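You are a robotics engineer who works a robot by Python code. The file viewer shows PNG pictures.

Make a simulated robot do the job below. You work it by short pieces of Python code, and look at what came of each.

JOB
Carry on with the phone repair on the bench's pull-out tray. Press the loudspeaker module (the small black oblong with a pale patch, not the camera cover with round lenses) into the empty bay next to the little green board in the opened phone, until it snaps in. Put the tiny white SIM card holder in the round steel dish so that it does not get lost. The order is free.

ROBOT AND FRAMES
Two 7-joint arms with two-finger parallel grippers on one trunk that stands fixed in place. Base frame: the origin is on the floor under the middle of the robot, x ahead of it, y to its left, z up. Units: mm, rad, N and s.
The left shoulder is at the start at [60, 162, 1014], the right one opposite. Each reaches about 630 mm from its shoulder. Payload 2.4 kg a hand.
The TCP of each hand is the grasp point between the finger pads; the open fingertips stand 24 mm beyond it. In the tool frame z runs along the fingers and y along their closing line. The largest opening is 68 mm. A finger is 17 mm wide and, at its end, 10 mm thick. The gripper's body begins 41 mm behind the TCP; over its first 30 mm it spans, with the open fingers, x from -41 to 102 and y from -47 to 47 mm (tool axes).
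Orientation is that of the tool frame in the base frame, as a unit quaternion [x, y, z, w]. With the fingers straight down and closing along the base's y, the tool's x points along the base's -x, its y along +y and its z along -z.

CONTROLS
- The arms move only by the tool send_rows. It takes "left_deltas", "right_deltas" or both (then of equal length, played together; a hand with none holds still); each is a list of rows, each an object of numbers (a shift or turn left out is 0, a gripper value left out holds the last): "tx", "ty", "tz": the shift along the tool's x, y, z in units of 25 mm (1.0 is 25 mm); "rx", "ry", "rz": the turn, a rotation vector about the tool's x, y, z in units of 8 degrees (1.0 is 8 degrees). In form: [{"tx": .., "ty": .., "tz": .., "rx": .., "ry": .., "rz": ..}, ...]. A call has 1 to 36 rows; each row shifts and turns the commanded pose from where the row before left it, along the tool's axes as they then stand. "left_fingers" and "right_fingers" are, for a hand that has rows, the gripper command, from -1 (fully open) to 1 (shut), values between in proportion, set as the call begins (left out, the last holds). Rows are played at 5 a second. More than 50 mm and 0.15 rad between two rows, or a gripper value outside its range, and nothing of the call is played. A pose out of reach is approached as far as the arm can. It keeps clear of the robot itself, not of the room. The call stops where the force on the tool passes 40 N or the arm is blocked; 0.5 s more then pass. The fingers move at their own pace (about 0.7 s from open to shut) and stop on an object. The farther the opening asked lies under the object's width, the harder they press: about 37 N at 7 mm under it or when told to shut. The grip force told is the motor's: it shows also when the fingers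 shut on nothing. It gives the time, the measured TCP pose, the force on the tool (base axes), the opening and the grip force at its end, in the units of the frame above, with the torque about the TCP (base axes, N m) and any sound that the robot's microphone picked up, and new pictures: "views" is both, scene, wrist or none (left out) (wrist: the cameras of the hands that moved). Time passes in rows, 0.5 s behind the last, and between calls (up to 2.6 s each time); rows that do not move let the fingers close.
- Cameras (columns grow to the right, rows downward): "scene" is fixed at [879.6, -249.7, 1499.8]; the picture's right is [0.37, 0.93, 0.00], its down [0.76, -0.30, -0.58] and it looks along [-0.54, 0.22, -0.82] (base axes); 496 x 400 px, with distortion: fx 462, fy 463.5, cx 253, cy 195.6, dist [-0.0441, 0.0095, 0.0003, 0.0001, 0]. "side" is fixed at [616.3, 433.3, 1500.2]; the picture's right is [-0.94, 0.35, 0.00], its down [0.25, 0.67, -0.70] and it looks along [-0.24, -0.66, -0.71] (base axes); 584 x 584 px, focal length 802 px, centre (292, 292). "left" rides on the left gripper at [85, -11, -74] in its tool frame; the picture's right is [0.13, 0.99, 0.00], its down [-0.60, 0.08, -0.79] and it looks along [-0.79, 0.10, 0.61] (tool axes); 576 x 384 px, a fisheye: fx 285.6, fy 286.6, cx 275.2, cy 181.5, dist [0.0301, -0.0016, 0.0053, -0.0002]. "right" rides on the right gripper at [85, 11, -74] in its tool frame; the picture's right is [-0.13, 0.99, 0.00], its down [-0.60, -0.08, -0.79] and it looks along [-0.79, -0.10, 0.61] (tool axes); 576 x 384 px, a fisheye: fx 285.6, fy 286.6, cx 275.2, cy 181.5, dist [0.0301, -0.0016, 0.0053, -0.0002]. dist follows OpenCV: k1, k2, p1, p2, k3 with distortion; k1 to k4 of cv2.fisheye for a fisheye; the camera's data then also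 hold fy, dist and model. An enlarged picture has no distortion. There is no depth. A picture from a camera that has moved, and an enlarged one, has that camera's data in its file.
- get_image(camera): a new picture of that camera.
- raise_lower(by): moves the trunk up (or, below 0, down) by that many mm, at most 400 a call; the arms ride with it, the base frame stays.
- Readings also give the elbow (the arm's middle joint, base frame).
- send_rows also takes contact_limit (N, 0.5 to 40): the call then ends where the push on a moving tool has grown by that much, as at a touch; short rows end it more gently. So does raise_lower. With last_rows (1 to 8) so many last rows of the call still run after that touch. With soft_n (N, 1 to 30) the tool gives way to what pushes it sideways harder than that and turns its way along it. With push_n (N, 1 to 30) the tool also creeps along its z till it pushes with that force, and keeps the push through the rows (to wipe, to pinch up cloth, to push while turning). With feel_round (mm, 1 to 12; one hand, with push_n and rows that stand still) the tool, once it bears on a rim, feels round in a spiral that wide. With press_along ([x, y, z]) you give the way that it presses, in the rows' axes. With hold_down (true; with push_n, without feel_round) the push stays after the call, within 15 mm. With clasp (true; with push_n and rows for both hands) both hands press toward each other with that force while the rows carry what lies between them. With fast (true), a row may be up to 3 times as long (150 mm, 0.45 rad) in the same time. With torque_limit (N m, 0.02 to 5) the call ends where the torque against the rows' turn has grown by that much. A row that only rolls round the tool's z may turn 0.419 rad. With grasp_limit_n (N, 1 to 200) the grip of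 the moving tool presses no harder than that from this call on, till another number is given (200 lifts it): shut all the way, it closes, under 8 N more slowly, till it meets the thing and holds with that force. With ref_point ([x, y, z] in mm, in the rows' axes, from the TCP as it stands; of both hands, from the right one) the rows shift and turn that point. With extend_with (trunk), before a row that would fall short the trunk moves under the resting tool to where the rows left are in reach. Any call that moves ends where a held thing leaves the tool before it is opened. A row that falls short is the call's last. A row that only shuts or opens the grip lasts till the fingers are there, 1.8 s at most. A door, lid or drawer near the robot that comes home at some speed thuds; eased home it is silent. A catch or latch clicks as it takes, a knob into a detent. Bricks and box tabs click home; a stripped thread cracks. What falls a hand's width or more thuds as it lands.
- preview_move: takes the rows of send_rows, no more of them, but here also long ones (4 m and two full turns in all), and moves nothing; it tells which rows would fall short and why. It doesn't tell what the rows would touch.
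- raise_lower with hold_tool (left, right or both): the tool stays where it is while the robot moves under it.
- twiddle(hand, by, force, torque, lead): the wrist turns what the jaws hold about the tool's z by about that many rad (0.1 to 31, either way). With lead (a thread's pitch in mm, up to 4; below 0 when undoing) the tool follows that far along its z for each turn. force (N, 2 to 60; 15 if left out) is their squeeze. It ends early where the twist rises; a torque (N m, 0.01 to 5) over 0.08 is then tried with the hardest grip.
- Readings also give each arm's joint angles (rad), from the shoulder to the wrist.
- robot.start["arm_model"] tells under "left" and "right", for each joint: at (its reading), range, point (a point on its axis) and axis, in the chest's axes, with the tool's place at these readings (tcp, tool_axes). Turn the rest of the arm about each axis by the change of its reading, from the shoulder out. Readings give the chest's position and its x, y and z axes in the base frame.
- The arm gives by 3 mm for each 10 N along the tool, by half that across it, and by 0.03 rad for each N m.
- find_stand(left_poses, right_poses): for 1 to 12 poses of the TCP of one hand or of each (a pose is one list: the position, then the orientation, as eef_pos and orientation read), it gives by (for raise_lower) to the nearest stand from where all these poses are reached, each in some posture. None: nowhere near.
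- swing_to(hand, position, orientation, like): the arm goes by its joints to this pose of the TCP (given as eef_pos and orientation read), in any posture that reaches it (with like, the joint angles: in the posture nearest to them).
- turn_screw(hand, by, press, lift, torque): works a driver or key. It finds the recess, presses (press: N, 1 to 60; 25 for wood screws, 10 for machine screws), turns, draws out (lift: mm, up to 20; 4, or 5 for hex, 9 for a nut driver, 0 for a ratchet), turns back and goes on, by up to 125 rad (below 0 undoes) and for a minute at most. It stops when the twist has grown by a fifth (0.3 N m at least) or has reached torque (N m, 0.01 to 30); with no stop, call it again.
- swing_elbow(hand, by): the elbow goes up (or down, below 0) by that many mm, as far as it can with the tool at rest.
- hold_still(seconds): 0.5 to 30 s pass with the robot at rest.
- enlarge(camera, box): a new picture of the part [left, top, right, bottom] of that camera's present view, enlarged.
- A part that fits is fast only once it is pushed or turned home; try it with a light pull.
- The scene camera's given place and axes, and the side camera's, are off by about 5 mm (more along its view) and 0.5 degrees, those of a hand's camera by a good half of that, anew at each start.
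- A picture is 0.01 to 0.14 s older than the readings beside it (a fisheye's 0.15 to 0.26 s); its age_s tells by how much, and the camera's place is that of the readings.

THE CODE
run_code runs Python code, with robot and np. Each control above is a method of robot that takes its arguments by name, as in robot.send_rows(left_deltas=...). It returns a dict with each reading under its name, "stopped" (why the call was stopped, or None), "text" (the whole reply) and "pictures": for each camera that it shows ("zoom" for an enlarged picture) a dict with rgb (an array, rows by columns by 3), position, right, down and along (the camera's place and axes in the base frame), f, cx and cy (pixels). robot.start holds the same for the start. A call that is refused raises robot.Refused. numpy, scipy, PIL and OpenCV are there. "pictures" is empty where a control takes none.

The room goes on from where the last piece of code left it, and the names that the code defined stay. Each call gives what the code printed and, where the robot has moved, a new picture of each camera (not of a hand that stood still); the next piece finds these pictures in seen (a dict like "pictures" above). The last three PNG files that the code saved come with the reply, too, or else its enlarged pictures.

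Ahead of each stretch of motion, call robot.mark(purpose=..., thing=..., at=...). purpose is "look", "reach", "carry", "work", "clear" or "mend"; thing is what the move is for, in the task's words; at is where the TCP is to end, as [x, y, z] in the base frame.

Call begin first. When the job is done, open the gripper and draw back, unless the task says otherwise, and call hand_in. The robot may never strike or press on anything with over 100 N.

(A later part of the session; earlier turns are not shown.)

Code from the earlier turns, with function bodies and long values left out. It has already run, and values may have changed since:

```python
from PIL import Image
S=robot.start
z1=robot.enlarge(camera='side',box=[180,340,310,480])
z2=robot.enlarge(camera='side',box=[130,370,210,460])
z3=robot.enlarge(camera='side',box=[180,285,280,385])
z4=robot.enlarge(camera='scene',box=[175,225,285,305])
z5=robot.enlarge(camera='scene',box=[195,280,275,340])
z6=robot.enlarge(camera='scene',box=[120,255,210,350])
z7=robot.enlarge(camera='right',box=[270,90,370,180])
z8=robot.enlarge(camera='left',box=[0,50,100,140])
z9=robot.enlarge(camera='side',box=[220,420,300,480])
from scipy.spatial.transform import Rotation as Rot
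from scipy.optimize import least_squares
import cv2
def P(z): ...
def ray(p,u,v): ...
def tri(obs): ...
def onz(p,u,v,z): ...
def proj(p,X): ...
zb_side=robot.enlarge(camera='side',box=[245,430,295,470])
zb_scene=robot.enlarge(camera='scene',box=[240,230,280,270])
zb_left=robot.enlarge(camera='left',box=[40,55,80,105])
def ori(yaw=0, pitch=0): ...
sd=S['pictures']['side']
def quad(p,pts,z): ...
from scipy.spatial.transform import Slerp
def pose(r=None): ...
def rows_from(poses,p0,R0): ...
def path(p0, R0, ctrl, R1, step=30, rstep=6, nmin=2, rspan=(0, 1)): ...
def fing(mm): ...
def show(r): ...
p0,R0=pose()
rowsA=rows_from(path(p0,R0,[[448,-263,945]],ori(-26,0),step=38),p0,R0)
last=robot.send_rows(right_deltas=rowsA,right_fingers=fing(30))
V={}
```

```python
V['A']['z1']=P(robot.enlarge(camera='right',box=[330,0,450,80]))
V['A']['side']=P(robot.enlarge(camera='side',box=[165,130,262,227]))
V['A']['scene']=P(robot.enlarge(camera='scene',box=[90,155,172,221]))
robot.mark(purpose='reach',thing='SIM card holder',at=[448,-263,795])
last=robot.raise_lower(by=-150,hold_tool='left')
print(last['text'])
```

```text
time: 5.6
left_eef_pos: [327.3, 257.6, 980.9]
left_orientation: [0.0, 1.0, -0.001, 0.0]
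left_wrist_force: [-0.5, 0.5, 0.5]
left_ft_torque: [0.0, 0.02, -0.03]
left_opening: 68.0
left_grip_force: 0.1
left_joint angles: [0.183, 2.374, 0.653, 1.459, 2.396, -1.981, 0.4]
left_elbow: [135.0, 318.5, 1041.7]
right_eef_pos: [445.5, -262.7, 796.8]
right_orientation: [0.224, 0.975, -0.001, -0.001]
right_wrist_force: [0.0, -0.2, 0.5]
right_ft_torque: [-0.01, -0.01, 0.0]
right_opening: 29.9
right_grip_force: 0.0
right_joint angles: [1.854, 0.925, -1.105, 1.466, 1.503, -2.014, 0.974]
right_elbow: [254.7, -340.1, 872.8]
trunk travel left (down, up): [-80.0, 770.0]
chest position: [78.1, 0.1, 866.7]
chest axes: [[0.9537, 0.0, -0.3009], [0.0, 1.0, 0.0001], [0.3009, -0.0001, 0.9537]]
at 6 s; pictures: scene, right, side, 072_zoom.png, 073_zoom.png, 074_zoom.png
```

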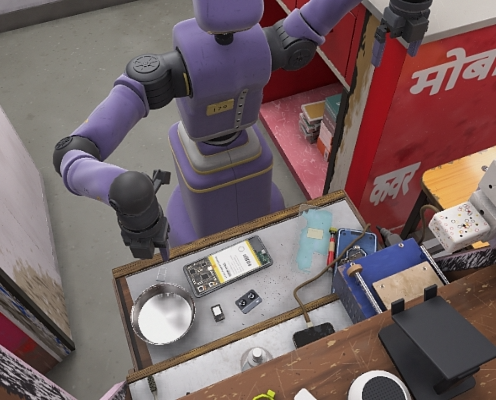

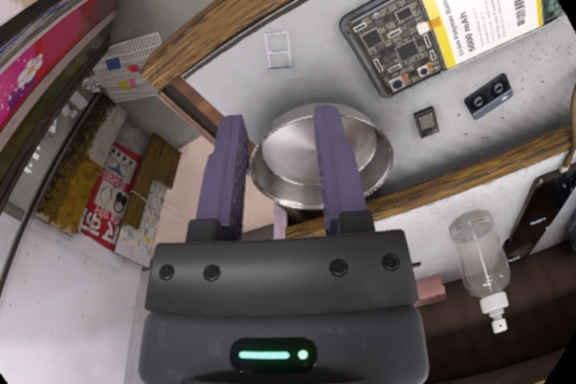

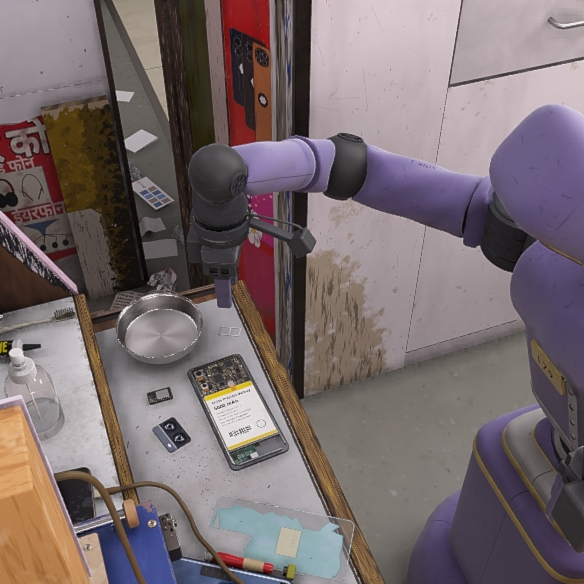

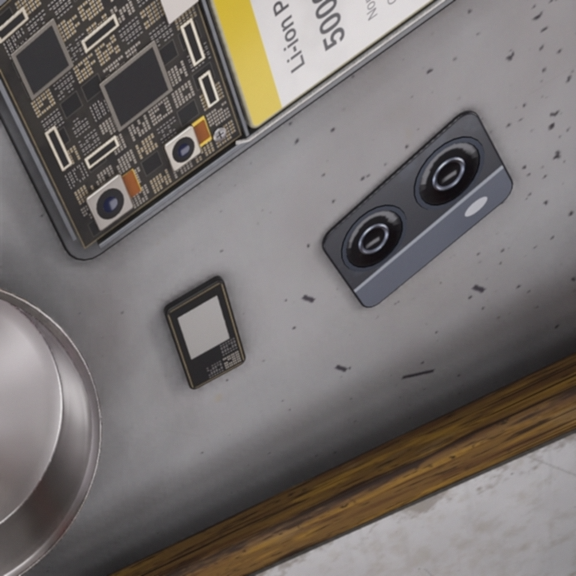

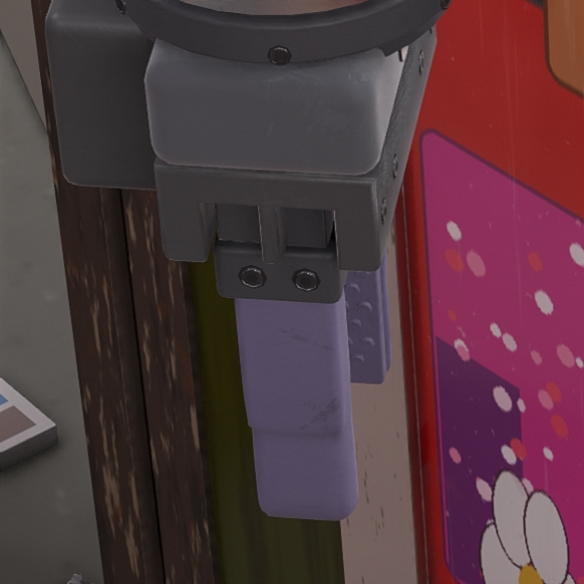

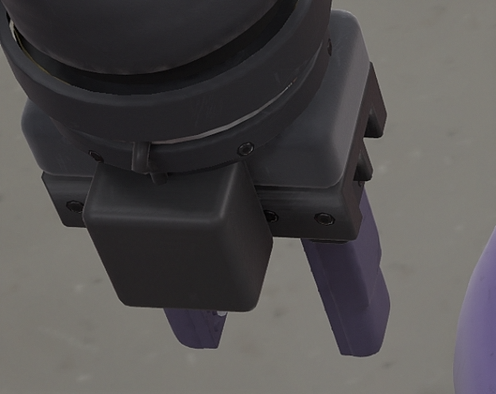

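```python
V['B']=dict(r=last,full=seen['right'])
V['B']['side']=P(robot.enlarge(camera='side',box=[180,250,277,347]))
V['B']['scene']=P(robot.enlarge(camera='scene',box=[115,225,197,291]))
V['B']['sim']=P(robot.enlarge(camera='right',box=[238,15,318,95]))
V['B']['board']=P(robot.enlarge(camera='right',box=[335,0,455,110]))
V['B']['spk']=P(robot.enlarge(camera='right',box=[400,60,520,150]))
for k in ('sim','board','spk','full'):
    print({a:(b if a!='rgb' else b.shape) for a,b in V['B'][k].items()})
print(robot.get_image(camera='right').keys())
```

```text
{'position': array([ 376. , -215.4,  870.5]), 'right': array([ 0.55,  0.84, -0.  ]), 'down': array([ 0.51, -0.33,  0.79]), 'along': array([ 0.66, -0.44, -0.61]), 'f': 1680.9, 'cx': 269.0, 'cy': 1097.7, 'age_s': 0.196, 'rgb': (576, 576, 3)}
{'position': array([ 376. , -215.4,  870.5]), 'right': array([ 0.55,  0.84, -0.  ]), 'down': array([ 0.51, -0.33,  0.79]), 'along': array([ 0.66, -0.44, -0.61]), 'f': 925.5, 'cx': -200.4, 'cy': 797.4, 'age_s': 0.196, 'rgb': (576, 576, 3)}
{'position': array([ 376. , -215.4,  870.5]), 'right': array([ 0.55,  0.84, -0.  ]), 'down': array([ 0.51, -0.33,  0.79]), 'along': array([ 0.66, -0.44, -0.61]), 'f': 782.8, 'cx': -364.9, 'cy': 566.4, 'age_s': 0.196, 'rgb': (576, 576, 3)}
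{'position': array([ 376. , -215.4,  870.5]), 'right': array([ 0.55,  0.84, -0.  ]), 'down': array([ 0.51, -0.33,  0.79]), 'along': array([ 0.66, -0.44, -0.61]), 'f': 285.6, 'cx': 275.2, 'cy': 181.5, 'fy': 286.6, 'dist': array([ 0.03, -0.  ,  0.01, -0.  ]), 'model': 'fisheye', 'age_s': 0.196, 'rgb': (384, 576, 3)}
dict_keys(['stopped', 'text', 'taken', 'pictures'])
at 6 s; pictures: 079_zoom.png, 080_zoom.png, 081_zoom.png
```

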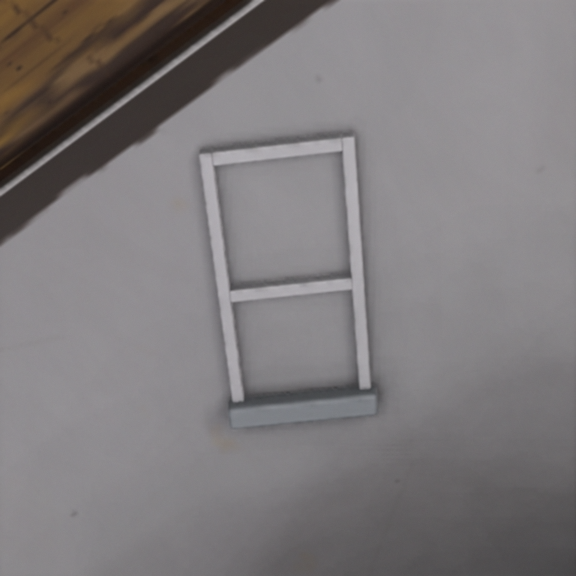

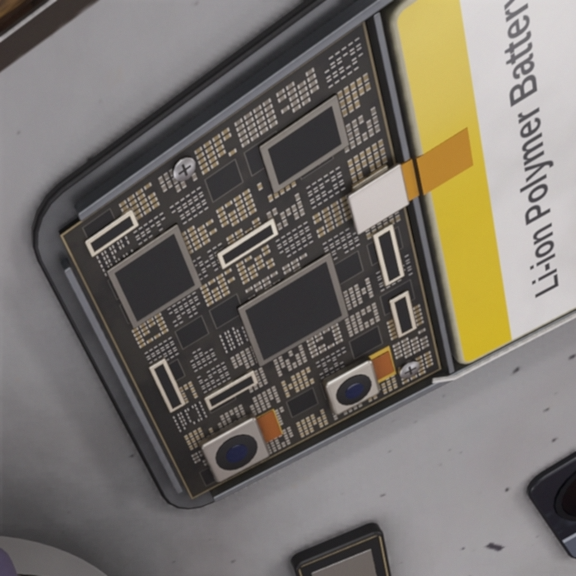

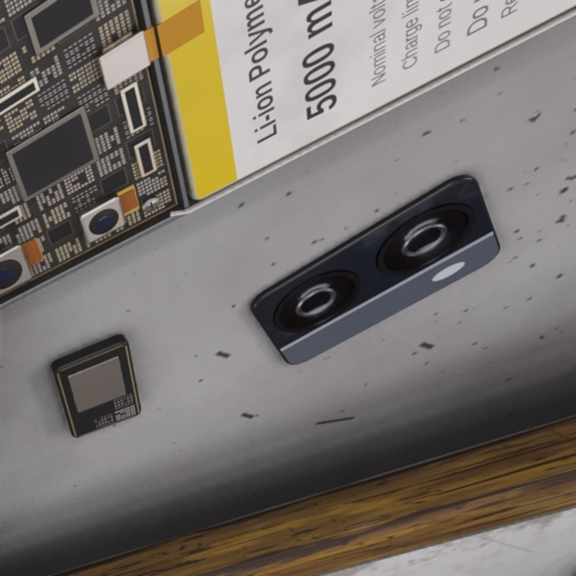

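```python
V['B']['tips']=P(robot.enlarge(camera='right',box=[205,85,355,165]))
IM=dict(z1=('side',P(z1)),z2=('side',P(z2)),z3=('side',P(z3)),z9=('side',P(z9)),zbs=('side',P(zb_side)),
 z4=('scene',P(z4)),z5=('scene',P(z5)),z6=('scene',P(z6)),zbc=('scene',P(zb_scene)),
 z7=('right',P(z7)),z8=('left',P(z8)),zbl=('left',P(zb_left)),
 A1=('right',V['A']['z1']),Bsim=('right',V['B']['sim']),Bb=('right',V['B']['board']),Bs=('right',V['B']['spk']))
OB={
'lens':dict(z1=(99,140),z4=(117,302),z7=(361,353),z8=(146,316),A1=(110,203),Bb=(235.5,452.5)),
'lens2':dict(z1=(122,189.5),z4=(165.5,282),z7=(436.5,343),A1=(183,149),Bb=(353,390.5)),
'patch':dict(z2=(243,155.5),z5=(136.75,200.75),z7=(396.5,456),z8=(251,396),A1=(203.5,327.5),Bs=(96,383.5)),
'flash':dict(z2=(288,489.5),z5=(386,142.5),z8=(406.5,423),A1=(476,207),Bs=(449,271)),
'speck1':dict(z2=(224,306),z5=(246,203),z7=(487,462),A1=(309,298.5),Bs=(222.5,354.5)),
'speck2':dict(z2=(80,370),z5=(297,285),z7=(494,517),A1=(341,368.5),Bs=(248,415.5)),
'speck3':dict(z2=(143,538),z5=(420,226),A1=(479,289),Bs=(427,346)),
'sim':dict(z3=(291.5,270.5),z6=(235,81),z7=(135.5,199),Bsim=(291,290)),
'screw':dict(z1=(273,105.5),z4=(88,192),z7=(388,203),Bb=(184,169)),
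'chip':dict(z1=(180,161),z4=(134,247),z7=(417.5,291.5),z8=(140,277),A1=(135,86),Bb=(295,310)),
'circle':dict(z9=(300.5,98.5),zbc=(63,186),zbl=(62,226.5)),
'usb':dict(zbs=(108,348),zbc=(282,213),zbl=(357,358)),
}
CAMS=['side','scene','right','left']
CAL={c:np.zeros(6) for c in CAMS}
def cor(p,cam,e=None):
    e=CAL[cam] if e is None else e
    M=np.array([p['right'],p['down'],p['along']]).T
    q=dict(p);q['position']=np.array(p['position'])+M@e[:3]
    M2=M@Rot.from_rotvec(np.radians(e[3:])).as_matrix()
    q['right'],q['down'],q['along']=M2.T
    return q
TOOLOBS=[]
def bundle(verbose=True):
    names=list(OB)
    X0=np.array([tri([(cor(IM[i][1],IM[i][0]),*uv) for i,uv in OB[n].items()])[0] for n in names])
    sig={'side':[3,3,6,.3,.3,.3],'scene':[3,3,6,.3,.3,.3],'right':[1.7,1.7,3,.18,.18,.18],'left':[1.7,1.7,3,.18,.18,.18]}
    def res(x):
        E={c:x[6*i:6*i+6] for i,c in enumerate(CAMS)};X=x[24:].reshape(-1,3)
        C={k:cor(p,c,E[c]) for k,(c,p) in IM.items()}
        r=[E[c]/sig[c] for c in CAMS]
        for n,Xi in zip(names,X):
            for i,uv in OB[n].items():
                p=C[i];dep=(Xi-p['position'])@p['along']
                r.append((proj(p,Xi)-uv)*dep/p['f']/0.3)
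        for fn in TOOLOBS: r.append(fn(E))
        return np.concatenate(r)
    s=least_squares(res,np.r_[np.concatenate([CAL[c] for c in CAMS]),X0.ravel()])
    sdv=np.sqrt(np.diag(np.linalg.inv(s.jac.T@s.jac)))
    for i,c in enumerate(CAMS):
        CAL[c]=s.x[6*i:6*i+6]
        if verbose: print(c,CAL[c],sdv[6*i:6*i+6])
    PT=dict(zip(names,s.x[24:].reshape(-1,3)))
    if verbose:
        for j,n in enumerate(names): print(n,PT[n],sdv[24+3*j:27+3*j],tri([(cor(IM[i][1],IM[i][0]),*uv) for i,uv in OB[n].items()])[1])
        print('cost',2*s.cost,len(s.fun)-len(s.x))
    return PT
PT=bundle()
Image.fromarray(V['B']['tips']['rgb']).save('a.png');Image.fromarray(V['B']['side']['rgb']).save('b.png');Image.fromarray(V['B']['scene']['rgb']).save('c.png')
```

```text
side [ 0.09  0.11  1.77 -0.1  -0.15  0.13] [2.38 2.34 2.67 0.14 0.13 0.14]
scene [ 0.63 -3.44  1.55  0.47  0.17  0.29] [2.41 2.49 2.28 0.16 0.16 0.13]
right [-0.14  0.16  0.4  -0.59  0.08  0.11] [0.79 1.29 1.24 0.05 0.09 0.09]
left [-2.28  0.17  2.85  0.05  0.09 -0.13] [1.38 1.35 1.79 0.15 0.12 0.13]
lens [ 508.83 -201.5   709.77] [0.88 0.97 1.55] [0.12, 0.32, 0.24, 0.45, 0.24, 0.3]
lens2 [ 507.39 -180.71  709.98] [0.9  0.99 1.55] [0.33, 0.46, 0.23, 0.11, 0.27]
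patch [ 558.62 -188.5   707.16] [0.92 1.   1.56] [0.14, 0.19, 0.11, 0.26, 0.24, 0.3]
flash [ 569.21 -114.08  705.29] [1.   1.07 1.56] [0.09, 0.14, 0.21, 0.2, 0.11]
speck1 [ 570.13 -158.76  703.27] [0.95 1.04 1.56] [0.09, 0.08, 0.2, 0.29, 0.08]
speck2 [ 598.52 -153.93  703.48] [0.97 1.06 1.57] [0.04, 0.19, 0.19, 0.24, 0.13]
speck3 [ 595.85 -114.54  703.41] [1.02 1.09 1.57] [0.13, 0.05, 0.2, 0.22]
sim [ 450.04 -261.44  703.28] [0.82 0.88 1.6 ] [0.4, 0.23, 0.06, 0.25]
screw [ 455.28 -196.93  708.59] [0.88 0.96 1.57] [0.11, 0.03, 0.08, 0.03]
chip [ 487.19 -187.04  708.71] [0.88 0.98 1.54] [0.7, 0.33, 0.32, 0.51, 0.05, 0.23]
circle [ 459.71 -102.35  710.22] [0.96 1.06 1.55] [0.08, 0.12, 0.15]
usb [481.05 -64.57 709.32] [1.01 1.08 1.55] [0.11, 0.01, 0.11]
cost 64.84487981608133 76
at 6 s; pictures: a.png, b.png, c.png
```

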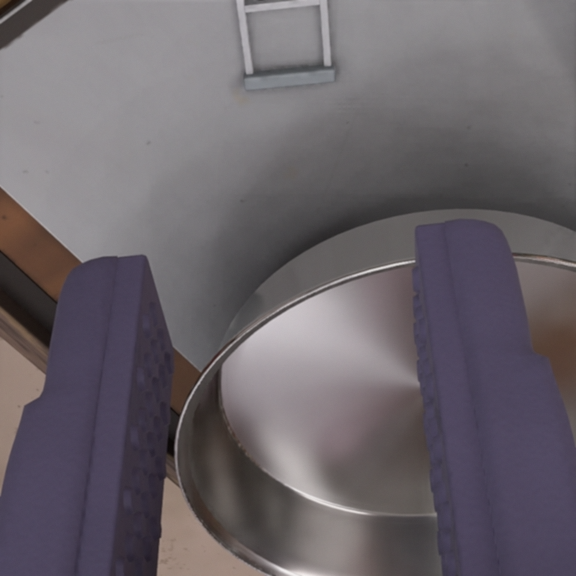

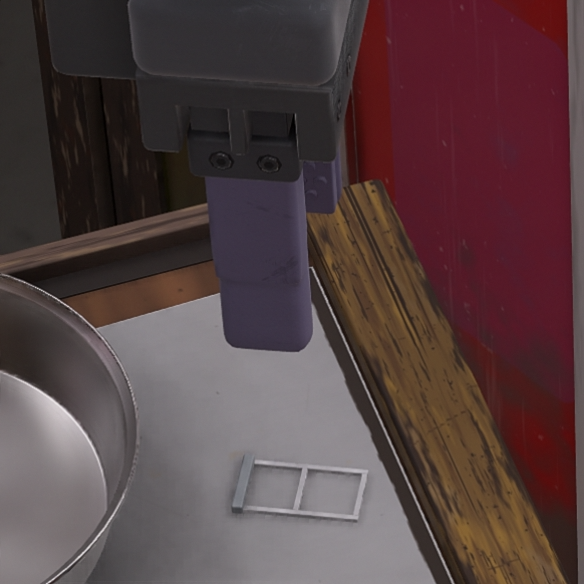

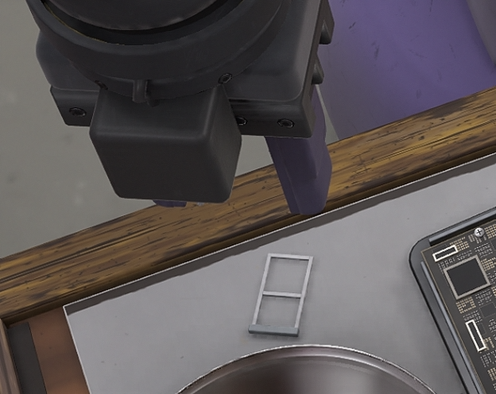

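```python
def overlay(p,cam,r,name,extra=[],scale=2):
    q=cor(p,cam);im=cv2.resize(np.ascontiguousarray(p['rgb']),None,fx=scale,fy=scale,interpolation=cv2.INTER_CUBIC)
    def ln(a,b,c): cv2.line(im,tuple(np.round((proj(q,a)+.5)*scale-.5).astype(int).tolist()),tuple(np.round((proj(q,b)+.5)*scale-.5).astype(int).tolist()),c,1,cv2.LINE_AA)
    if r is not None:
        t,R=pose(r);h=r['right_opening']/2
        for s in (1,-1):
            c=[[8.5,s*h,24],[8.5,s*(h+10),24],[-8.5,s*(h+10),24],[-8.5,s*h,24]]
            for i in range(4):
                ln(t+R.apply(c[i]),t+R.apply(c[(i+1)%4]),(0,255,0))
                ln(t+R.apply(c[i]),t+R.apply(np.array(c[i])-[0,0,20]),(255,255,0))
    for poly in extra:
        for i in range(len(poly)): ln(poly[i],poly[(i+1)%len(poly)],(255,0,0))
    Image.fromarray(im).save(name)
overlay(V['B']['tips'],'right',V['B']['r'],'a.png');overlay(V['B']['side'],'side',V['B']['r'],'b.png');overlay(V['B']['scene'],'scene',V['B']['r'],'c.png')
```

```text
at 6 s; pictures: a.png, b.png, c.png
```

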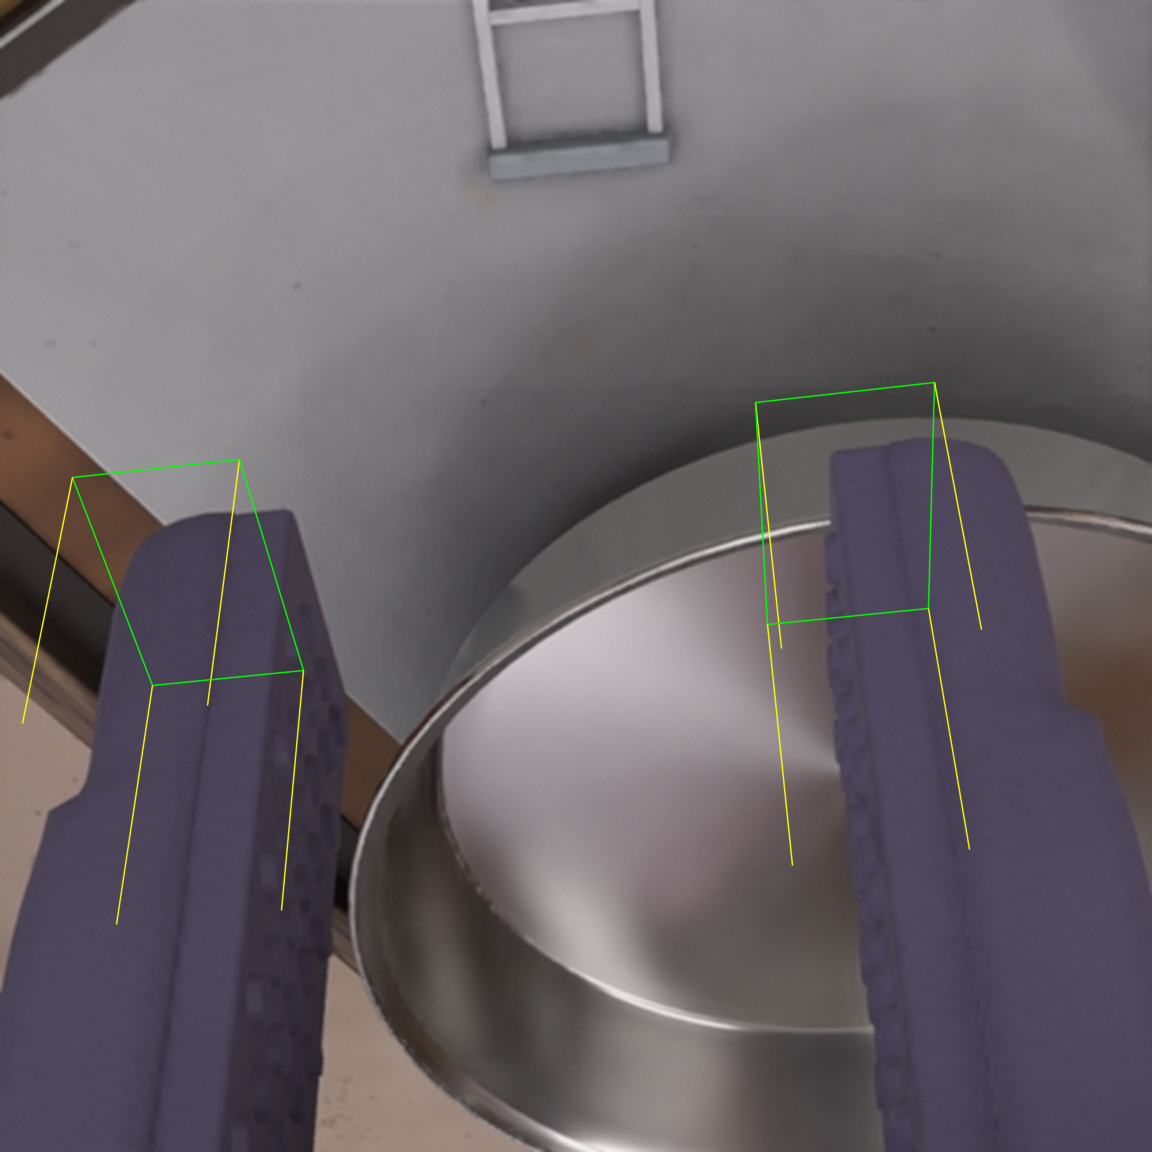

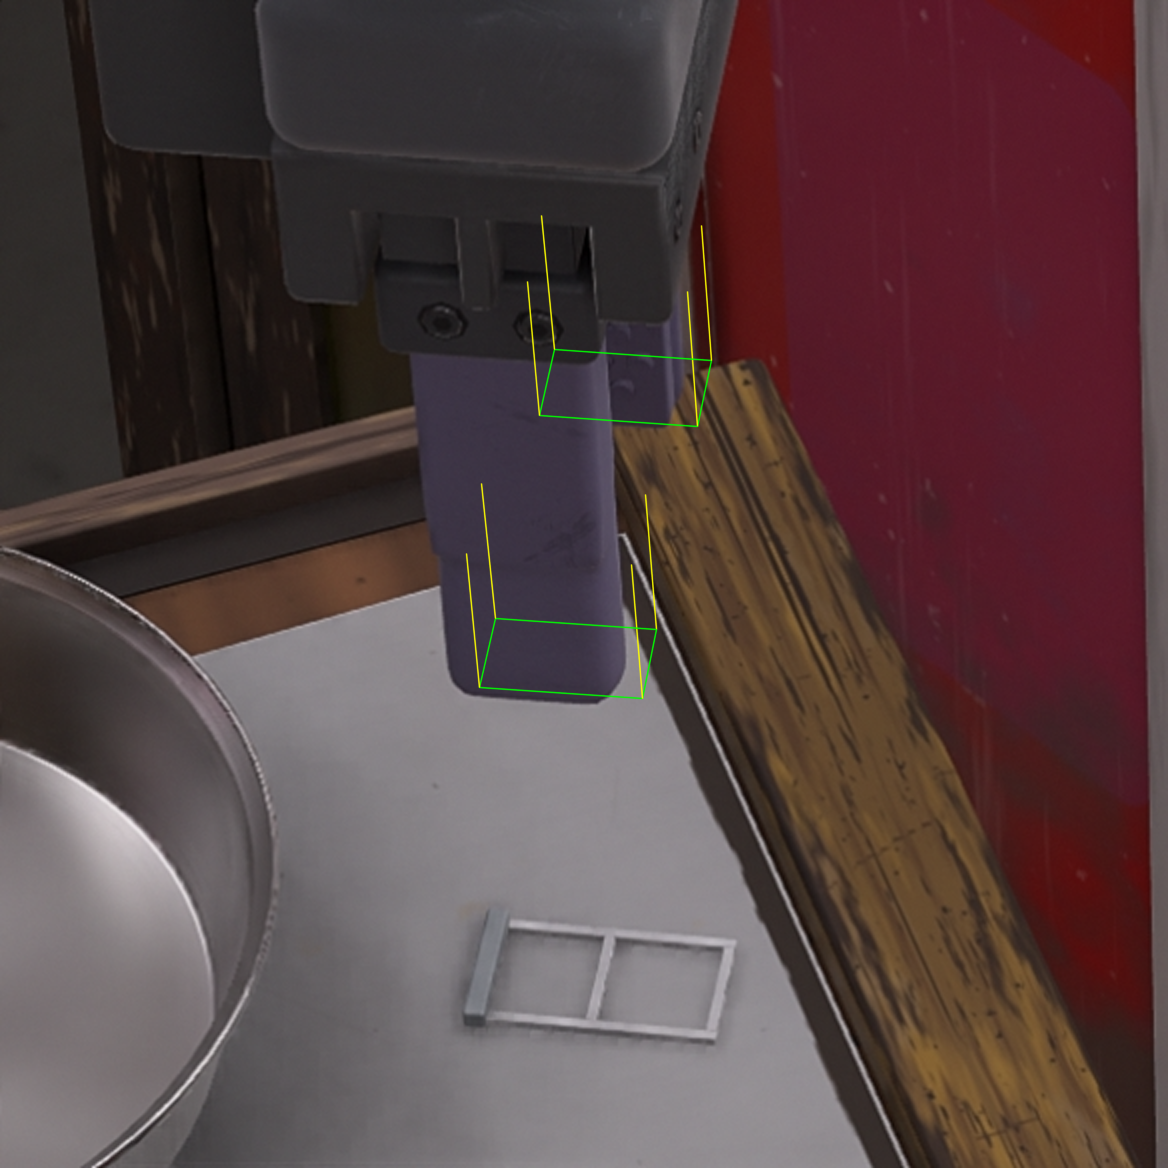

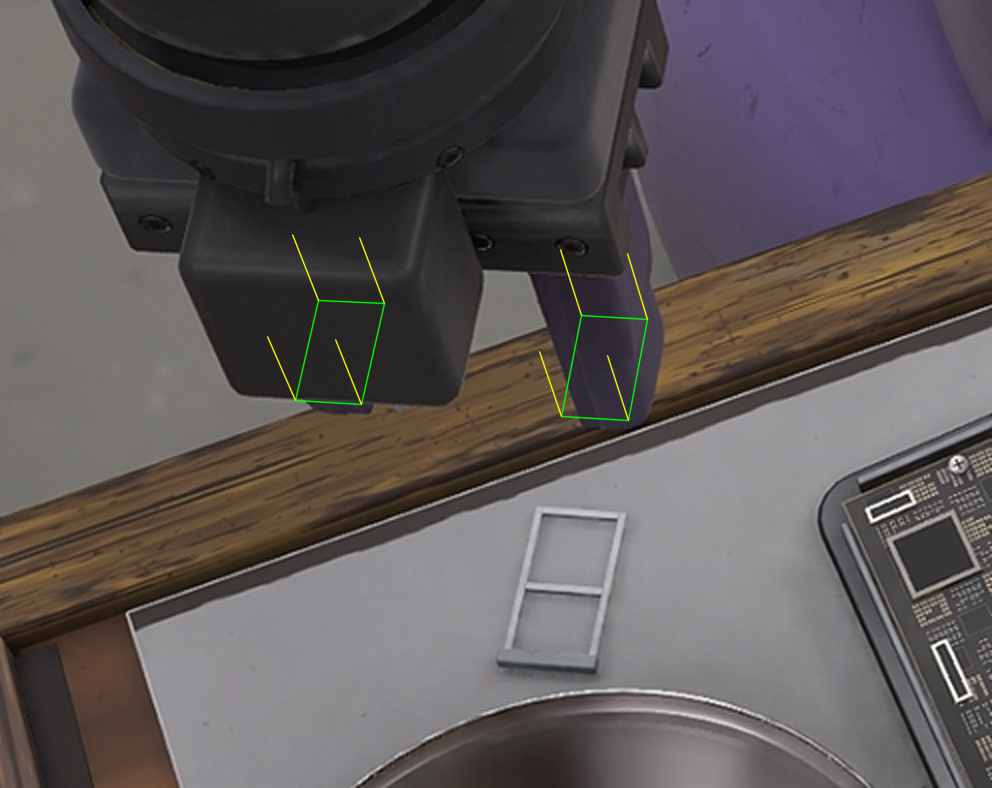

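```python
def toolobs(p,cam,r,Xt,uv,sig):
    t,R=pose(r);X=t+R.apply(Xt)
    def fn(E):
        q=cor(p,cam,E[cam]);dep=(X-q['position'])@q['along']
        return (proj(q,X)-np.array(uv))*dep/q['f']/sig
    TOOLOBS.append(fn)
TOOLOBS.clear()
B=V['B'];h=15.0
toolobs(B['tips'],'right',B['r'],[8,-h-.4,24],(145.5,255.5),0.35)
toolobs(B['tips'],'right',B['r'],[8,h+.4,24],(415.5,226),0.35)
toolobs(B['tips'],'right',B['r'],[-8,-h-.4,24],(173,348),0.6)
toolobs(B['side'],'side',B['r'],[0,h+9.5,24],(266,349.5),0.5)
toolobs(B['side'],'side',B['r'],[8,-h-.4,24],(334.5,212.5),0.5)
toolobs(V['A']['side'],'side',V['A']['r'],[0,h+9.5,24],(305,518.5),0.5)
toolobs(V['A']['side'],'side',V['A']['r'],[8,-h-.4,24],(383.5,383.5),0.5)
toolobs(B['scene'],'scene',B['r'],[-8,h+.4,24],(290.5,213),0.5)
toolobs(V['A']['scene'],'scene',V['A']['r'],[-8,h+.4,24],(340,354.5),0.5)
toolobs(V['A']['scene'],'scene',V['A']['r'],[-8,-h-.4,24],(217.5,348),0.5)
PT=bundle()
print([fn(CAL) for fn in TOOLOBS])
overlay(V['B']['tips'],'right',V['B']['r'],'a.png',scale=1)
X=quad(cor(B['sim'],'right'),[(200,153),(354,137),(371,389),(232,403)],PT['sim'][2])
X2=quad(cor(B['sim'],'right'),[(229,408),(377,395),(377,415),(231,428)],PT['sim'][2]+1)
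```

```text
side [-0.53  1.71  6.84  0.05 -0.   -0.21] [1.77 2.01 1.77 0.12 0.1  0.09]
scene [ 4.63 -3.95  7.55  0.48 -0.3   0.36] [1.61 1.67 1.64 0.12 0.11 0.1 ]
right [-3.79 -2.28  1.46 -0.48  0.34 -0.13] [0.23 0.26 0.52 0.03 0.04 0.07]
left [-3.97 -2.1   0.92  0.32  0.16 -0.14] [1.18 1.22 1.5  0.14 0.11 0.12]
lens [ 505.17 -203.29  707.91] [0.32 0.34 0.45] [0.06, 0.34, 0.26, 0.39, 0.3, 0.35]
lens2 [ 503.71 -182.57  708.03] [0.34 0.36 0.46] [0.3, 0.57, 0.17, 0.18, 0.37]
patch [ 554.79 -190.07  705.13] [0.37 0.37 0.47] [0.16, 0.19, 0.15, 0.34, 0.34, 0.41]
flash [ 565.18 -115.74  703.04] [0.43 0.41 0.53] [0.04, 0.19, 0.35, 0.14, 0.1]
speck1 [ 566.2  -160.33  701.09] [0.4  0.4  0.51] [0.11, 0.11, 0.25, 0.43, 0.09]
speck2 [ 594.51 -155.35  701.21] [0.43 0.41 0.53] [0.0, 0.25, 0.21, 0.23, 0.05]
speck3 [ 591.71 -116.06  701.05] [0.46 0.43 0.56] [0.12, 0.14, 0.21, 0.16]
sim [ 446.76 -263.23  701.96] [0.28 0.31 0.45] [0.49, 0.2, 0.2, 0.33]
screw [ 451.81 -199.04  706.93] [0.32 0.34 0.45] [0.03, 0.2, 0.09, 0.11]
chip [ 483.55 -189.01  706.86] [0.32 0.35 0.45] [0.72, 0.33, 0.48, 0.58, 0.11, 0.12]
circle [ 456.   -104.52  708.3 ] [0.38 0.45 0.58] [0.15, 0.08, 0.22]
usb [477.26 -66.74 707.29] [0.42 0.47 0.61] [0.22, 0.08, 0.25]
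cost 112.9982824899427 96
[array([-0.89, -0.72]), array([-1.45, -0.07]), array([-0.56,  0.81]), array([ 1.02, -0.47]), array([0.51, 0.88]), array([-0.2 , -0.38]), array([-0.92,  0.44]), array([-1.28, -1.11]), array([0.82, 0.3 ]), array([1.45, 0.28])]
 c [ 445.99 -262.6   701.96] len [14.48 25.21 14.73 25.34] ang [  62.61  -26.61 -116.87  152.82]
 c [ 458.36 -268.77  702.96] len [15.62  2.27 15.57  2.3 ] ang [  62.36  -30.05 -117.51  151.24]
at 6 s; pictures: a.png
```

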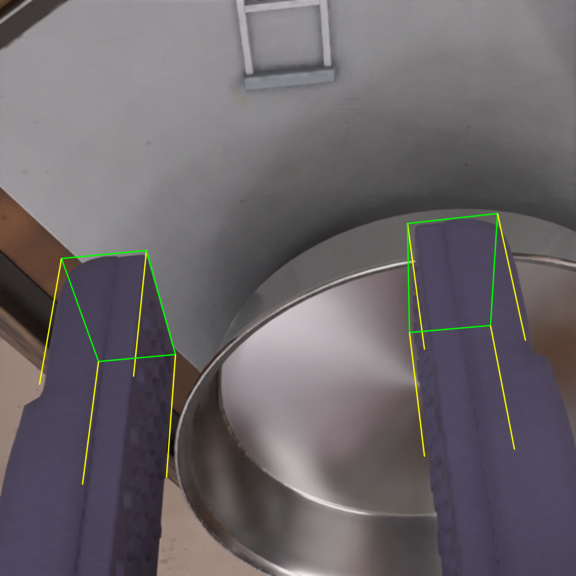

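```python
robot.mark(purpose='reach',thing='SIM card holder',at=[447.3,-263.5,725.2])
p0,R0=pose()
rows=rows_from(path(p0,R0,[[447.3,-263.5,729]],ori(-27,0),step=20),p0,R0)
print(robot.preview_move(right_deltas=rows)['text'])
last=robot.send_rows(right_deltas=rows,right_fingers=fing(23))
show(last)
V['C']=dict(r=last)
V['C']['tips']=P(robot.enlarge(camera='right',box=[220,75,340,165]))
V['C']['side']=P(robot.enlarge(camera='side',box=[180,285,277,382]))
print(V['C']['tips']['position'])
```

```text
every row is in reach
stopped None
time 7.2
right_eef_pos [449.5, -264.6, 727.5]
right_orientation [0.233, 0.972, 0.003, -0.001]
right_wrist_force [-0.3, -0.5, -0.2]
right_ft_torque [0.0, 0.01, -0.03]
right_opening 22.7
right_grip_force 0.1
right_joint angles [1.785, 0.998, -1.297, 1.531, 1.517, -1.763, 0.991]
right_elbow [243.6, -350.8, 854.5]
left_eef_pos [325.6, 257.1, 979.3]
left_elbow [133.2, 313.7, 1038.2]
chest position [78.4, 0.0, 865.7]
chest axes [[0.9532, 0.0001, -0.3023], [0.0, 1.0, 0.0002], [0.3023, -0.0002, 0.9532]]
trunk travel left (down, up) [-80.0, 770.0]
[ 379.4 -216.5  801.8]
at 7 s; pictures: scene, right, side, 086_zoom.png, 087_zoom.png
```

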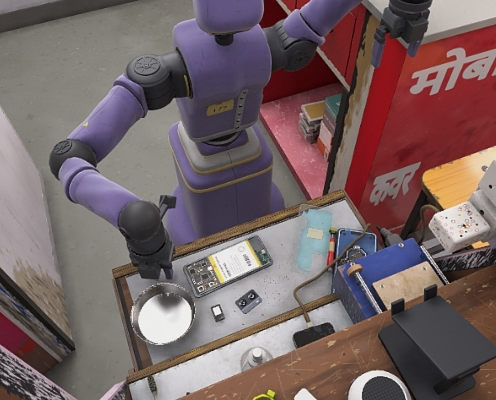

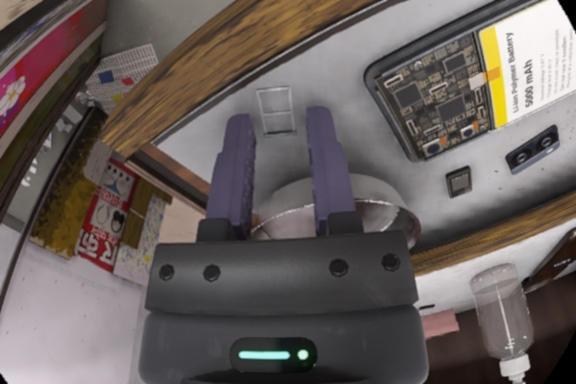

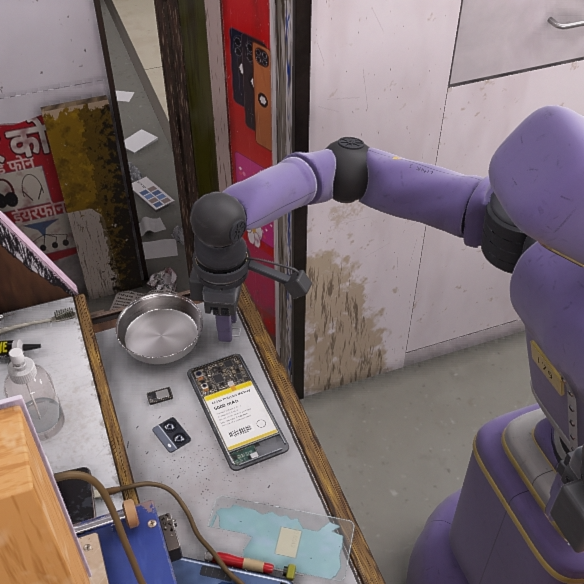

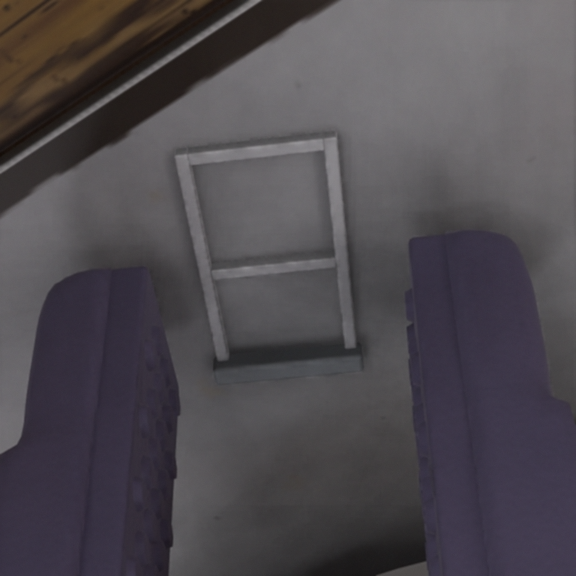

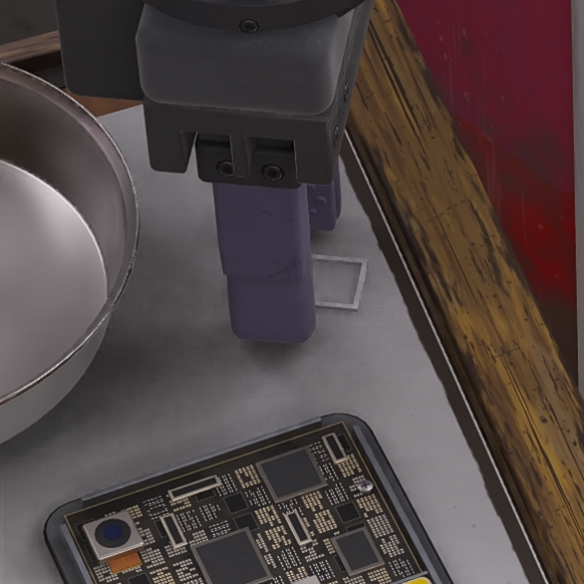

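```python
IM['Ct']=('right',V['C']['tips'])
OB['sim']['Ct']=(273,266)
OB['simc1']=dict(Bsim=(200,154),Ct=(175.5,154.5),z3=(357,251),z7=(131,151),z6=(227,53))
OB['simc2']=dict(Bsim=(354,138),Ct=(336.5,137),z3=(347,298.5),z7=(182,164.5),z6=(255.5,55))
OB['speck4']=dict(Bsim=(318.5,79),Ct=(297.5,85))
OB['speck5']=dict(Bsim=(541,169),Ct=(531.5,159))
PT=bundle()
t,R=pose()
print('sim in tool',R.inv().apply(PT['sim']-t))
```

```text
side [ 0.62 -1.07  8.   -0.11 -0.07 -0.38] [1.65 1.88 1.74 0.11 0.09 0.09]
scene [ 5.73 -4.19  7.69  0.5  -0.4   0.22] [1.47 1.62 1.56 0.12 0.1  0.1 ]
right [-3.65 -1.69  1.04 -0.35  0.35 -0.32] [0.22 0.25 0.48 0.03 0.04 0.06]
left [-4.48 -2.48  0.35  0.38  0.25 -0.15] [1.18 1.21 1.5  0.14 0.11 0.12]
lens [ 504.74 -203.11  707.51] [0.31 0.32 0.44] [0.06, 0.37, 0.36, 0.36, 0.25, 0.57]
lens2 [ 503.22 -182.35  707.64] [0.33 0.33 0.45] [0.26, 0.52, 0.37, 0.34, 0.51]
patch [ 554.3  -189.77  704.7 ] [0.36 0.34 0.46] [0.19, 0.21, 0.07, 0.39, 0.35, 0.1]
flash [ 564.49 -115.36  702.78] [0.43 0.38 0.51] [0.04, 0.17, 0.33, 0.4, 0.15]
speck1 [ 565.63 -159.98  700.62] [0.39 0.37 0.49] [0.16, 0.09, 0.39, 0.46, 0.36]
speck2 [ 593.92 -154.94  700.7 ] [0.42 0.38 0.5 ] [0.04, 0.21, 0.1, 0.36, 0.4]
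speck3 [ 591.03 -115.63  700.72] [0.45 0.4  0.53] [0.14, 0.12, 0.44, 0.35]
sim [ 446.24 -263.39  700.71] [0.27 0.28 0.43] [0.21, 0.03, 0.73, 1.19, 1.76]
screw [ 451.45 -198.95  706.55] [0.31 0.32 0.45] [0.05, 0.15, 0.22, 0.25]
chip [ 483.08 -188.85  706.48] [0.31 0.32 0.44] [0.81, 0.36, 0.39, 0.57, 0.24, 0.39]
circle [ 455.39 -104.43  708.11] [0.38 0.43 0.57] [0.18, 0.12, 0.29]
usb [476.55 -66.6  707.16] [0.42 0.46 0.59] [0.28, 0.09, 0.32]
simc1 [ 430.69 -263.46  700.99] [0.27 0.28 0.43] [0.95, 1.53, 0.42, 0.59, 0.53]
simc2 [ 437.04 -250.87  700.81] [0.28 0.29 0.43] [1.32, 1.34, 0.3, 0.26, 0.2]
speck4 [ 435.8  -253.62  689.42] [0.91 0.59 2.03] [0.66, 0.66]
speck5 [ 455.93 -239.05  688.44] [1.07 0.42 1.86] [0.56, 0.56]
cost 310.33326503109834 114
sim in tool [ 3.36 -0.55 26.8 ]
at 7 s; pictures: none, as the robot has not moved
```

```python
V['C']['scene']=P(robot.enlarge(camera='scene',box=[115,235,197,301]))
V['C']['board']=P(robot.enlarge(camera='right',box=[360,20,500,165]))
V['C']['spk']=P(robot.enlarge(camera='right',box=[430,115,570,215]))
```

```text
at 7 s; pictures: 089_zoom.png, 090_zoom.png, 091_zoom.png
```

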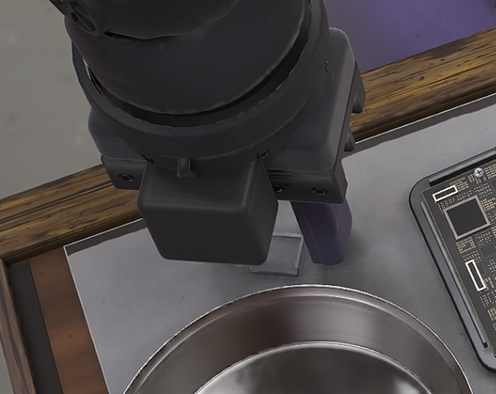

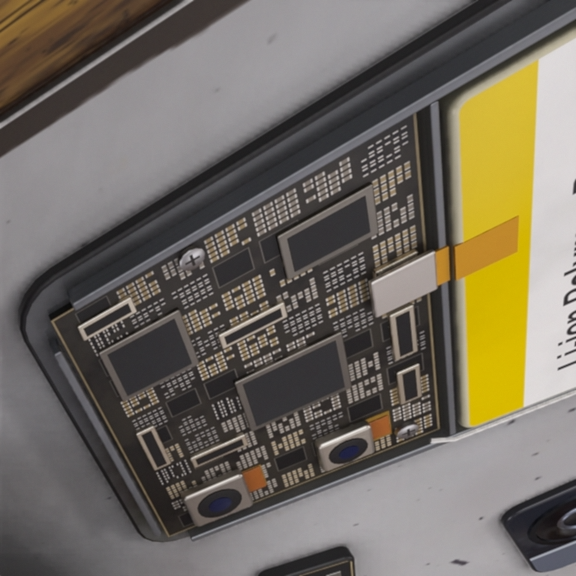

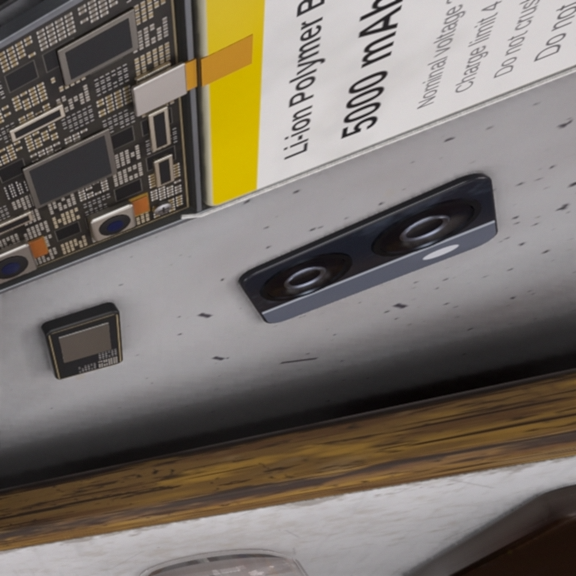

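```python
IM['Cb']=('right',V['C']['board']);IM['Cs']=('right',V['C']['spk'])
for n,uv in dict(lens=(217.5,504),lens2=(346.5,450),screw=(191.5,258),chip=(292,383)).items(): OB[n]['Cb']=uv
for n,uv in dict(patch=(85.5,343),flash=(441,252),speck1=(205,315),speck2=(219.5,357.5),speck3=(400,306)).items(): OB[n]['Cs']=uv
V['S']=dict(r=S)
VIEW=dict(z7='S',A1='A',Bsim='B',Bb='B',Bs='B',Ct='C',Cb='C',Cs='C')
TO=[('right','B',B['tips'],[8,-15.4,24],(145.5,255.5),.3),('right','B',B['tips'],[8,15.4,24],(415.5,226),.3),('right','B',B['tips'],[-8,-15.4,24],(173,348),.5),
('side','B',B['side'],[0,24.5,24],(266,349.5),.4),('side','B',B['side'],[8,-15.4,24],(334.5,212.5),.4),
('side','A',V['A']['side'],[0,24.5,24],(305,518.5),.4),('side','A',V['A']['side'],[8,-15.4,24],(383.5,383.5),.4),
('scene','B',B['scene'],[-8,15.4,24],(290.5,213),.5),('scene','A',V['A']['scene'],[-8,15.4,24],(340,354.5),.5),('scene','A',V['A']['scene'],[-8,-15.4,24],(217.5,348),.5),
('right','C',V['C']['tips'],[8,-11.8,24],(148.5,266.5),.3),('right','C',V['C']['tips'],[8,11.8,24],(409.5,238),.3),
('side','C',V['C']['side'],[0,20.9,24],(270.5,341),.4),('side','C',V['C']['side'],[8,-11.8,24],(333.5,230.5),.4),
('scene','C',V['C']['scene'],[-8,11.8,24],(313,262),.5)]
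PE={}
def tpose(v,e=None):
    e=PE.get(v,np.zeros(6)) if e is None else e
    t,R=pose(V[v]['r']);return t+e[:3],Rot.from_rotvec(np.radians(e[3:]))*R
def cor2(p,cam,v=None,e=None,pe=None):
    q=cor(p,cam,e)
    if cam=='right' and v is not None:
        pe=PE.get(v,np.zeros(6)) if pe is None else pe
        t=np.array(V[v]['r']['right_eef_pos']);M=Rot.from_rotvec(np.radians(pe[3:])).as_matrix()
        q['position']=t+pe[:3]+M@(q['position']-t)
        for k in ('right','down','along'): q[k]=M@q[k]
    return q
MAT=['speck1','speck2','speck3','speck4','speck5']
def bundle2(verbose=True,sp=0.5,sr=0.2):
    names=list(OB);vs=sorted(set(VIEW.values())|{t[1] for t in TO});nv=len(vs)
    X0=np.array([tri([(cor2(IM[i][1],IM[i][0],VIEW.get(i)),*uv) for i,uv in OB[n].items()])[0] for n in names])
    sig={'side':[4,4,8,.4,.4,.4],'scene':[4,4,8,.4,.4,.4],'right':[2.5,2.5,4,.25,.25,.25],'left':[2.5,2.5,4,.25,.25,.25]}
    o=24+6*nv
    def res(x):
        E={c:x[6*i:6*i+6] for i,c in enumerate(CAMS)};Q={v:x[24+6*i:30+6*i] for i,v in enumerate(vs)};X=x[o:].reshape(-1,3)
        C={k:cor2(p,c,VIEW.get(k),E[c],Q.get(VIEW.get(k))) for k,(c,p) in IM.items()}
        r=[E[c]/sig[c] for c in CAMS]+[Q[v]/[sp,sp,sp,sr,sr,sr] for v in vs]
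        for n,Xi in zip(names,X):
            for i,uv in OB[n].items():
                r.append((proj(C[i],Xi)-uv)/1.0)
        zz=np.array([X[names.index(n)][2] for n in MAT]);r.append((zz-zz.mean())/0.1)
        for c,v,p,Xt,uv,s in TO:
            t,R=tpose(v,Q[v]);Xw=t+R.apply(Xt);q=cor2(p,c,v,E[c],Q[v]);dep=(Xw-q['position'])@q['along']
            r.append((proj(q,Xw)-uv)*dep/q['f']/s)
        return np.concatenate(r)
    s=least_squares(res,np.r_[np.concatenate([CAL[c] for c in CAMS]),np.concatenate([PE.get(v,np.zeros(6)) for v in vs]),X0.ravel()],method='lm')
    sdv=np.sqrt(np.diag(np.linalg.inv(s.jac.T@s.jac)))
    for i,c in enumerate(CAMS):
        CAL[c]=s.x[6*i:6*i+6]
        if verbose: print(c,CAL[c],sdv[6*i:6*i+6])
    for i,v in enumerate(vs):
        PE[v]=s.x[24+6*i:30+6*i];print(v,PE[v],sdv[24+6*i:30+6*i])
    PT=dict(zip(names,s.x[o:].reshape(-1,3)))
    if verbose:
        for j,n in enumerate(names): print(n,PT[n],{i:round(float(np.linalg.norm(proj(cor2(IM[i][1],IM[i][0],VIEW.get(i)),PT[n])-uv)),1) for i,uv in OB[n].items()})
    print('cost',2*s.cost,len(s.fun)-len(s.x))
    return PT
PT=bundle2()
t,R=tpose('C');print(t,'sim in tool',R.inv().apply(PT['sim']-t))
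```

```text
side [-0.65  0.03  1.81 -0.1   0.01 -0.02] [2.13 2.11 2.49 0.12 0.12 0.13]
scene [ 4.68 -3.33  2.04  0.48 -0.22  0.55] [1.99 1.99 2.27 0.14 0.14 0.13]
right [-3.29 -0.29 -0.34 -0.09  0.    0.11] [0.32 0.34 0.47 0.13 0.13 0.13]
left [-2.62 -1.95  0.71  0.22  0.17 -0.02] [1.6  1.64 2.02 0.19 0.15 0.16]
A [-0.29 -0.45 -0.12 -0.22 -0.23  0.02] [0.38 0.39 0.42 0.13 0.12 0.12]
B [ 0.04 -0.4  -1.41 -0.02  0.22 -0.07] [0.31 0.33 0.34 0.14 0.13 0.1 ]
C [ 0.48  0.66  1.56  0.02  0.1  -0.05] [0.34 0.35 0.38 0.14 0.14 0.1 ]
S [-0.2   0.23  0.02  0.17 -0.01  0.02] [0.44 0.45 0.48 0.13 0.13 0.11]
lens [ 505.93 -203.77  706.21] {'z1': 0.3, 'z4': 1.4, 'z7': 0.8, 'z8': 1.6, 'A1': 1.0, 'Bb': 0.4, 'Cb': 1.7}
lens2 [ 504.51 -182.75  706.32] {'z1': 0.8, 'z4': 1.5, 'z7': 0.7, 'A1': 0.8, 'Bb': 0.9, 'Cb': 0.5}
patch [ 556.06 -190.51  703.14] {'z2': 0.9, 'z5': 0.7, 'z7': 0.5, 'z8': 1.0, 'A1': 0.4, 'Bs': 1.8, 'Cs': 0.6}
flash [ 566.62 -115.7   701.52] {'z2': 0.5, 'z5': 0.5, 'z8': 0.4, 'A1': 0.8, 'Bs': 0.4, 'Cs': 0.4}
speck1 [ 567.56 -160.63  699.29] {'z2': 0.6, 'z5': 0.5, 'z7': 0.8, 'A1': 0.8, 'Bs': 0.5, 'Cs': 0.5}
speck2 [ 596.04 -155.81  699.29] {'z2': 0.2, 'z5': 0.2, 'z7': 0.5, 'A1': 0.7, 'Bs': 0.2, 'Cs': 1.0}
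speck3 [ 593.47 -116.21  699.32] {'z2': 0.4, 'z5': 0.4, 'A1': 0.2, 'Bs': 0.3, 'Cs': 0.4}
sim [ 446.72 -263.72  699.74] {'z3': 0.5, 'z6': 0.3, 'z7': 0.7, 'Bsim': 0.9, 'Ct': 0.9}
screw [ 452.1  -198.74  705.2 ] {'z1': 1.1, 'z4': 0.4, 'z7': 0.8, 'Bb': 0.1, 'Cb': 0.8}
chip [ 484.32 -188.89  704.96] {'z1': 2.6, 'z4': 1.0, 'z7': 1.8, 'z8': 1.9, 'A1': 0.9, 'Bb': 2.1, 'Cb': 1.0}
circle [ 456.73 -104.04  706.79] {'z9': 0.3, 'zbc': 0.1, 'zbl': 0.3}
usb [478.16 -66.14 705.83] {'zbs': 0.7, 'zbc': 1.1, 'zbl': 0.3}
simc1 [ 430.87 -263.75  700.1 ] {'Bsim': 0.3, 'Ct': 0.3, 'z3': 0.4, 'z7': 0.9, 'z6': 1.4}
simc2 [ 437.67 -250.76  700.07] {'Bsim': 0.7, 'Ct': 0.8, 'z3': 1.2, 'z7': 2.0, 'z6': 1.4}
speck4 [ 431.79 -251.    699.3 ] {'Bsim': 0.1, 'Ct': 0.1}
speck5 [ 450.38 -237.32  699.3 ] {'Bsim': 0.1, 'Ct': 0.0}
cost 169.15670587658127 147
[ 449.98 -263.94  729.06] sim in tool [ 2.85 -1.42 29.33]
at 7 s; pictures: none, as the robot has not moved
```

```python
print(V['C']['tips']['position'],V['C']['board']['position'],V['B']['tips']['position'])
def row(x=0,y=0,z=0,rx=0,ry=0,rz=0): return dict(tx=x/25,ty=y/25,tz=z/25,rx=rx/8,ry=ry/8,rz=rz/8)
robot.mark(purpose='reach',thing='SIM card holder',at=[447.2,-263.9,723.3])
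rows=[row(1.3,-0.65,1.4)]*2+[row(z=0.5)]*12
last=robot.send_rows(right_deltas=rows,contact_limit=2.0)
show(last)
V['D']=dict(r=last)
V['D']['tips']=P(robot.enlarge(camera='right',box=[220,75,340,165]))
V['D']['side']=P(robot.enlarge(camera='side',box=[180,285,277,382]))
```

```text
[ 379.4 -216.5  801.8] [ 379.4 -216.5  801.8] [ 376.  -215.4  870.5]
stopped stopped in row 7 (right hand): the force on the tool changed by as much as was asked; the commanded pose now lies on the row's line, as far along as the tool got
time 9.2
right_eef_pos [446.3, -264.1, 725.0]
right_orientation [0.232, 0.973, 0.003, -0.001]
right_wrist_force [0.3, -0.5, -0.7]
right_ft_torque [0.0, 0.0, 0.02]
right_opening 22.7
right_grip_force 0.1
right_joint angles [1.773, 1.012, -1.295, 1.555, 1.517, -1.752, 1.002]
right_elbow [239.7, -353.2, 849.3]
left_eef_pos [325.7, 257.1, 979.2]
left_elbow [134.0, 316.3, 1040.6]
chest position [78.4, 0.0, 865.7]
chest axes [[0.9532, 0.0001, -0.3023], [0.0, 1.0, 0.0002], [0.3023, -0.0002, 0.9532]]
trunk travel left (down, up) [-79.0, 771.0]
at 9 s; pictures: scene, right, side, 093_zoom.png, 094_zoom.png
```

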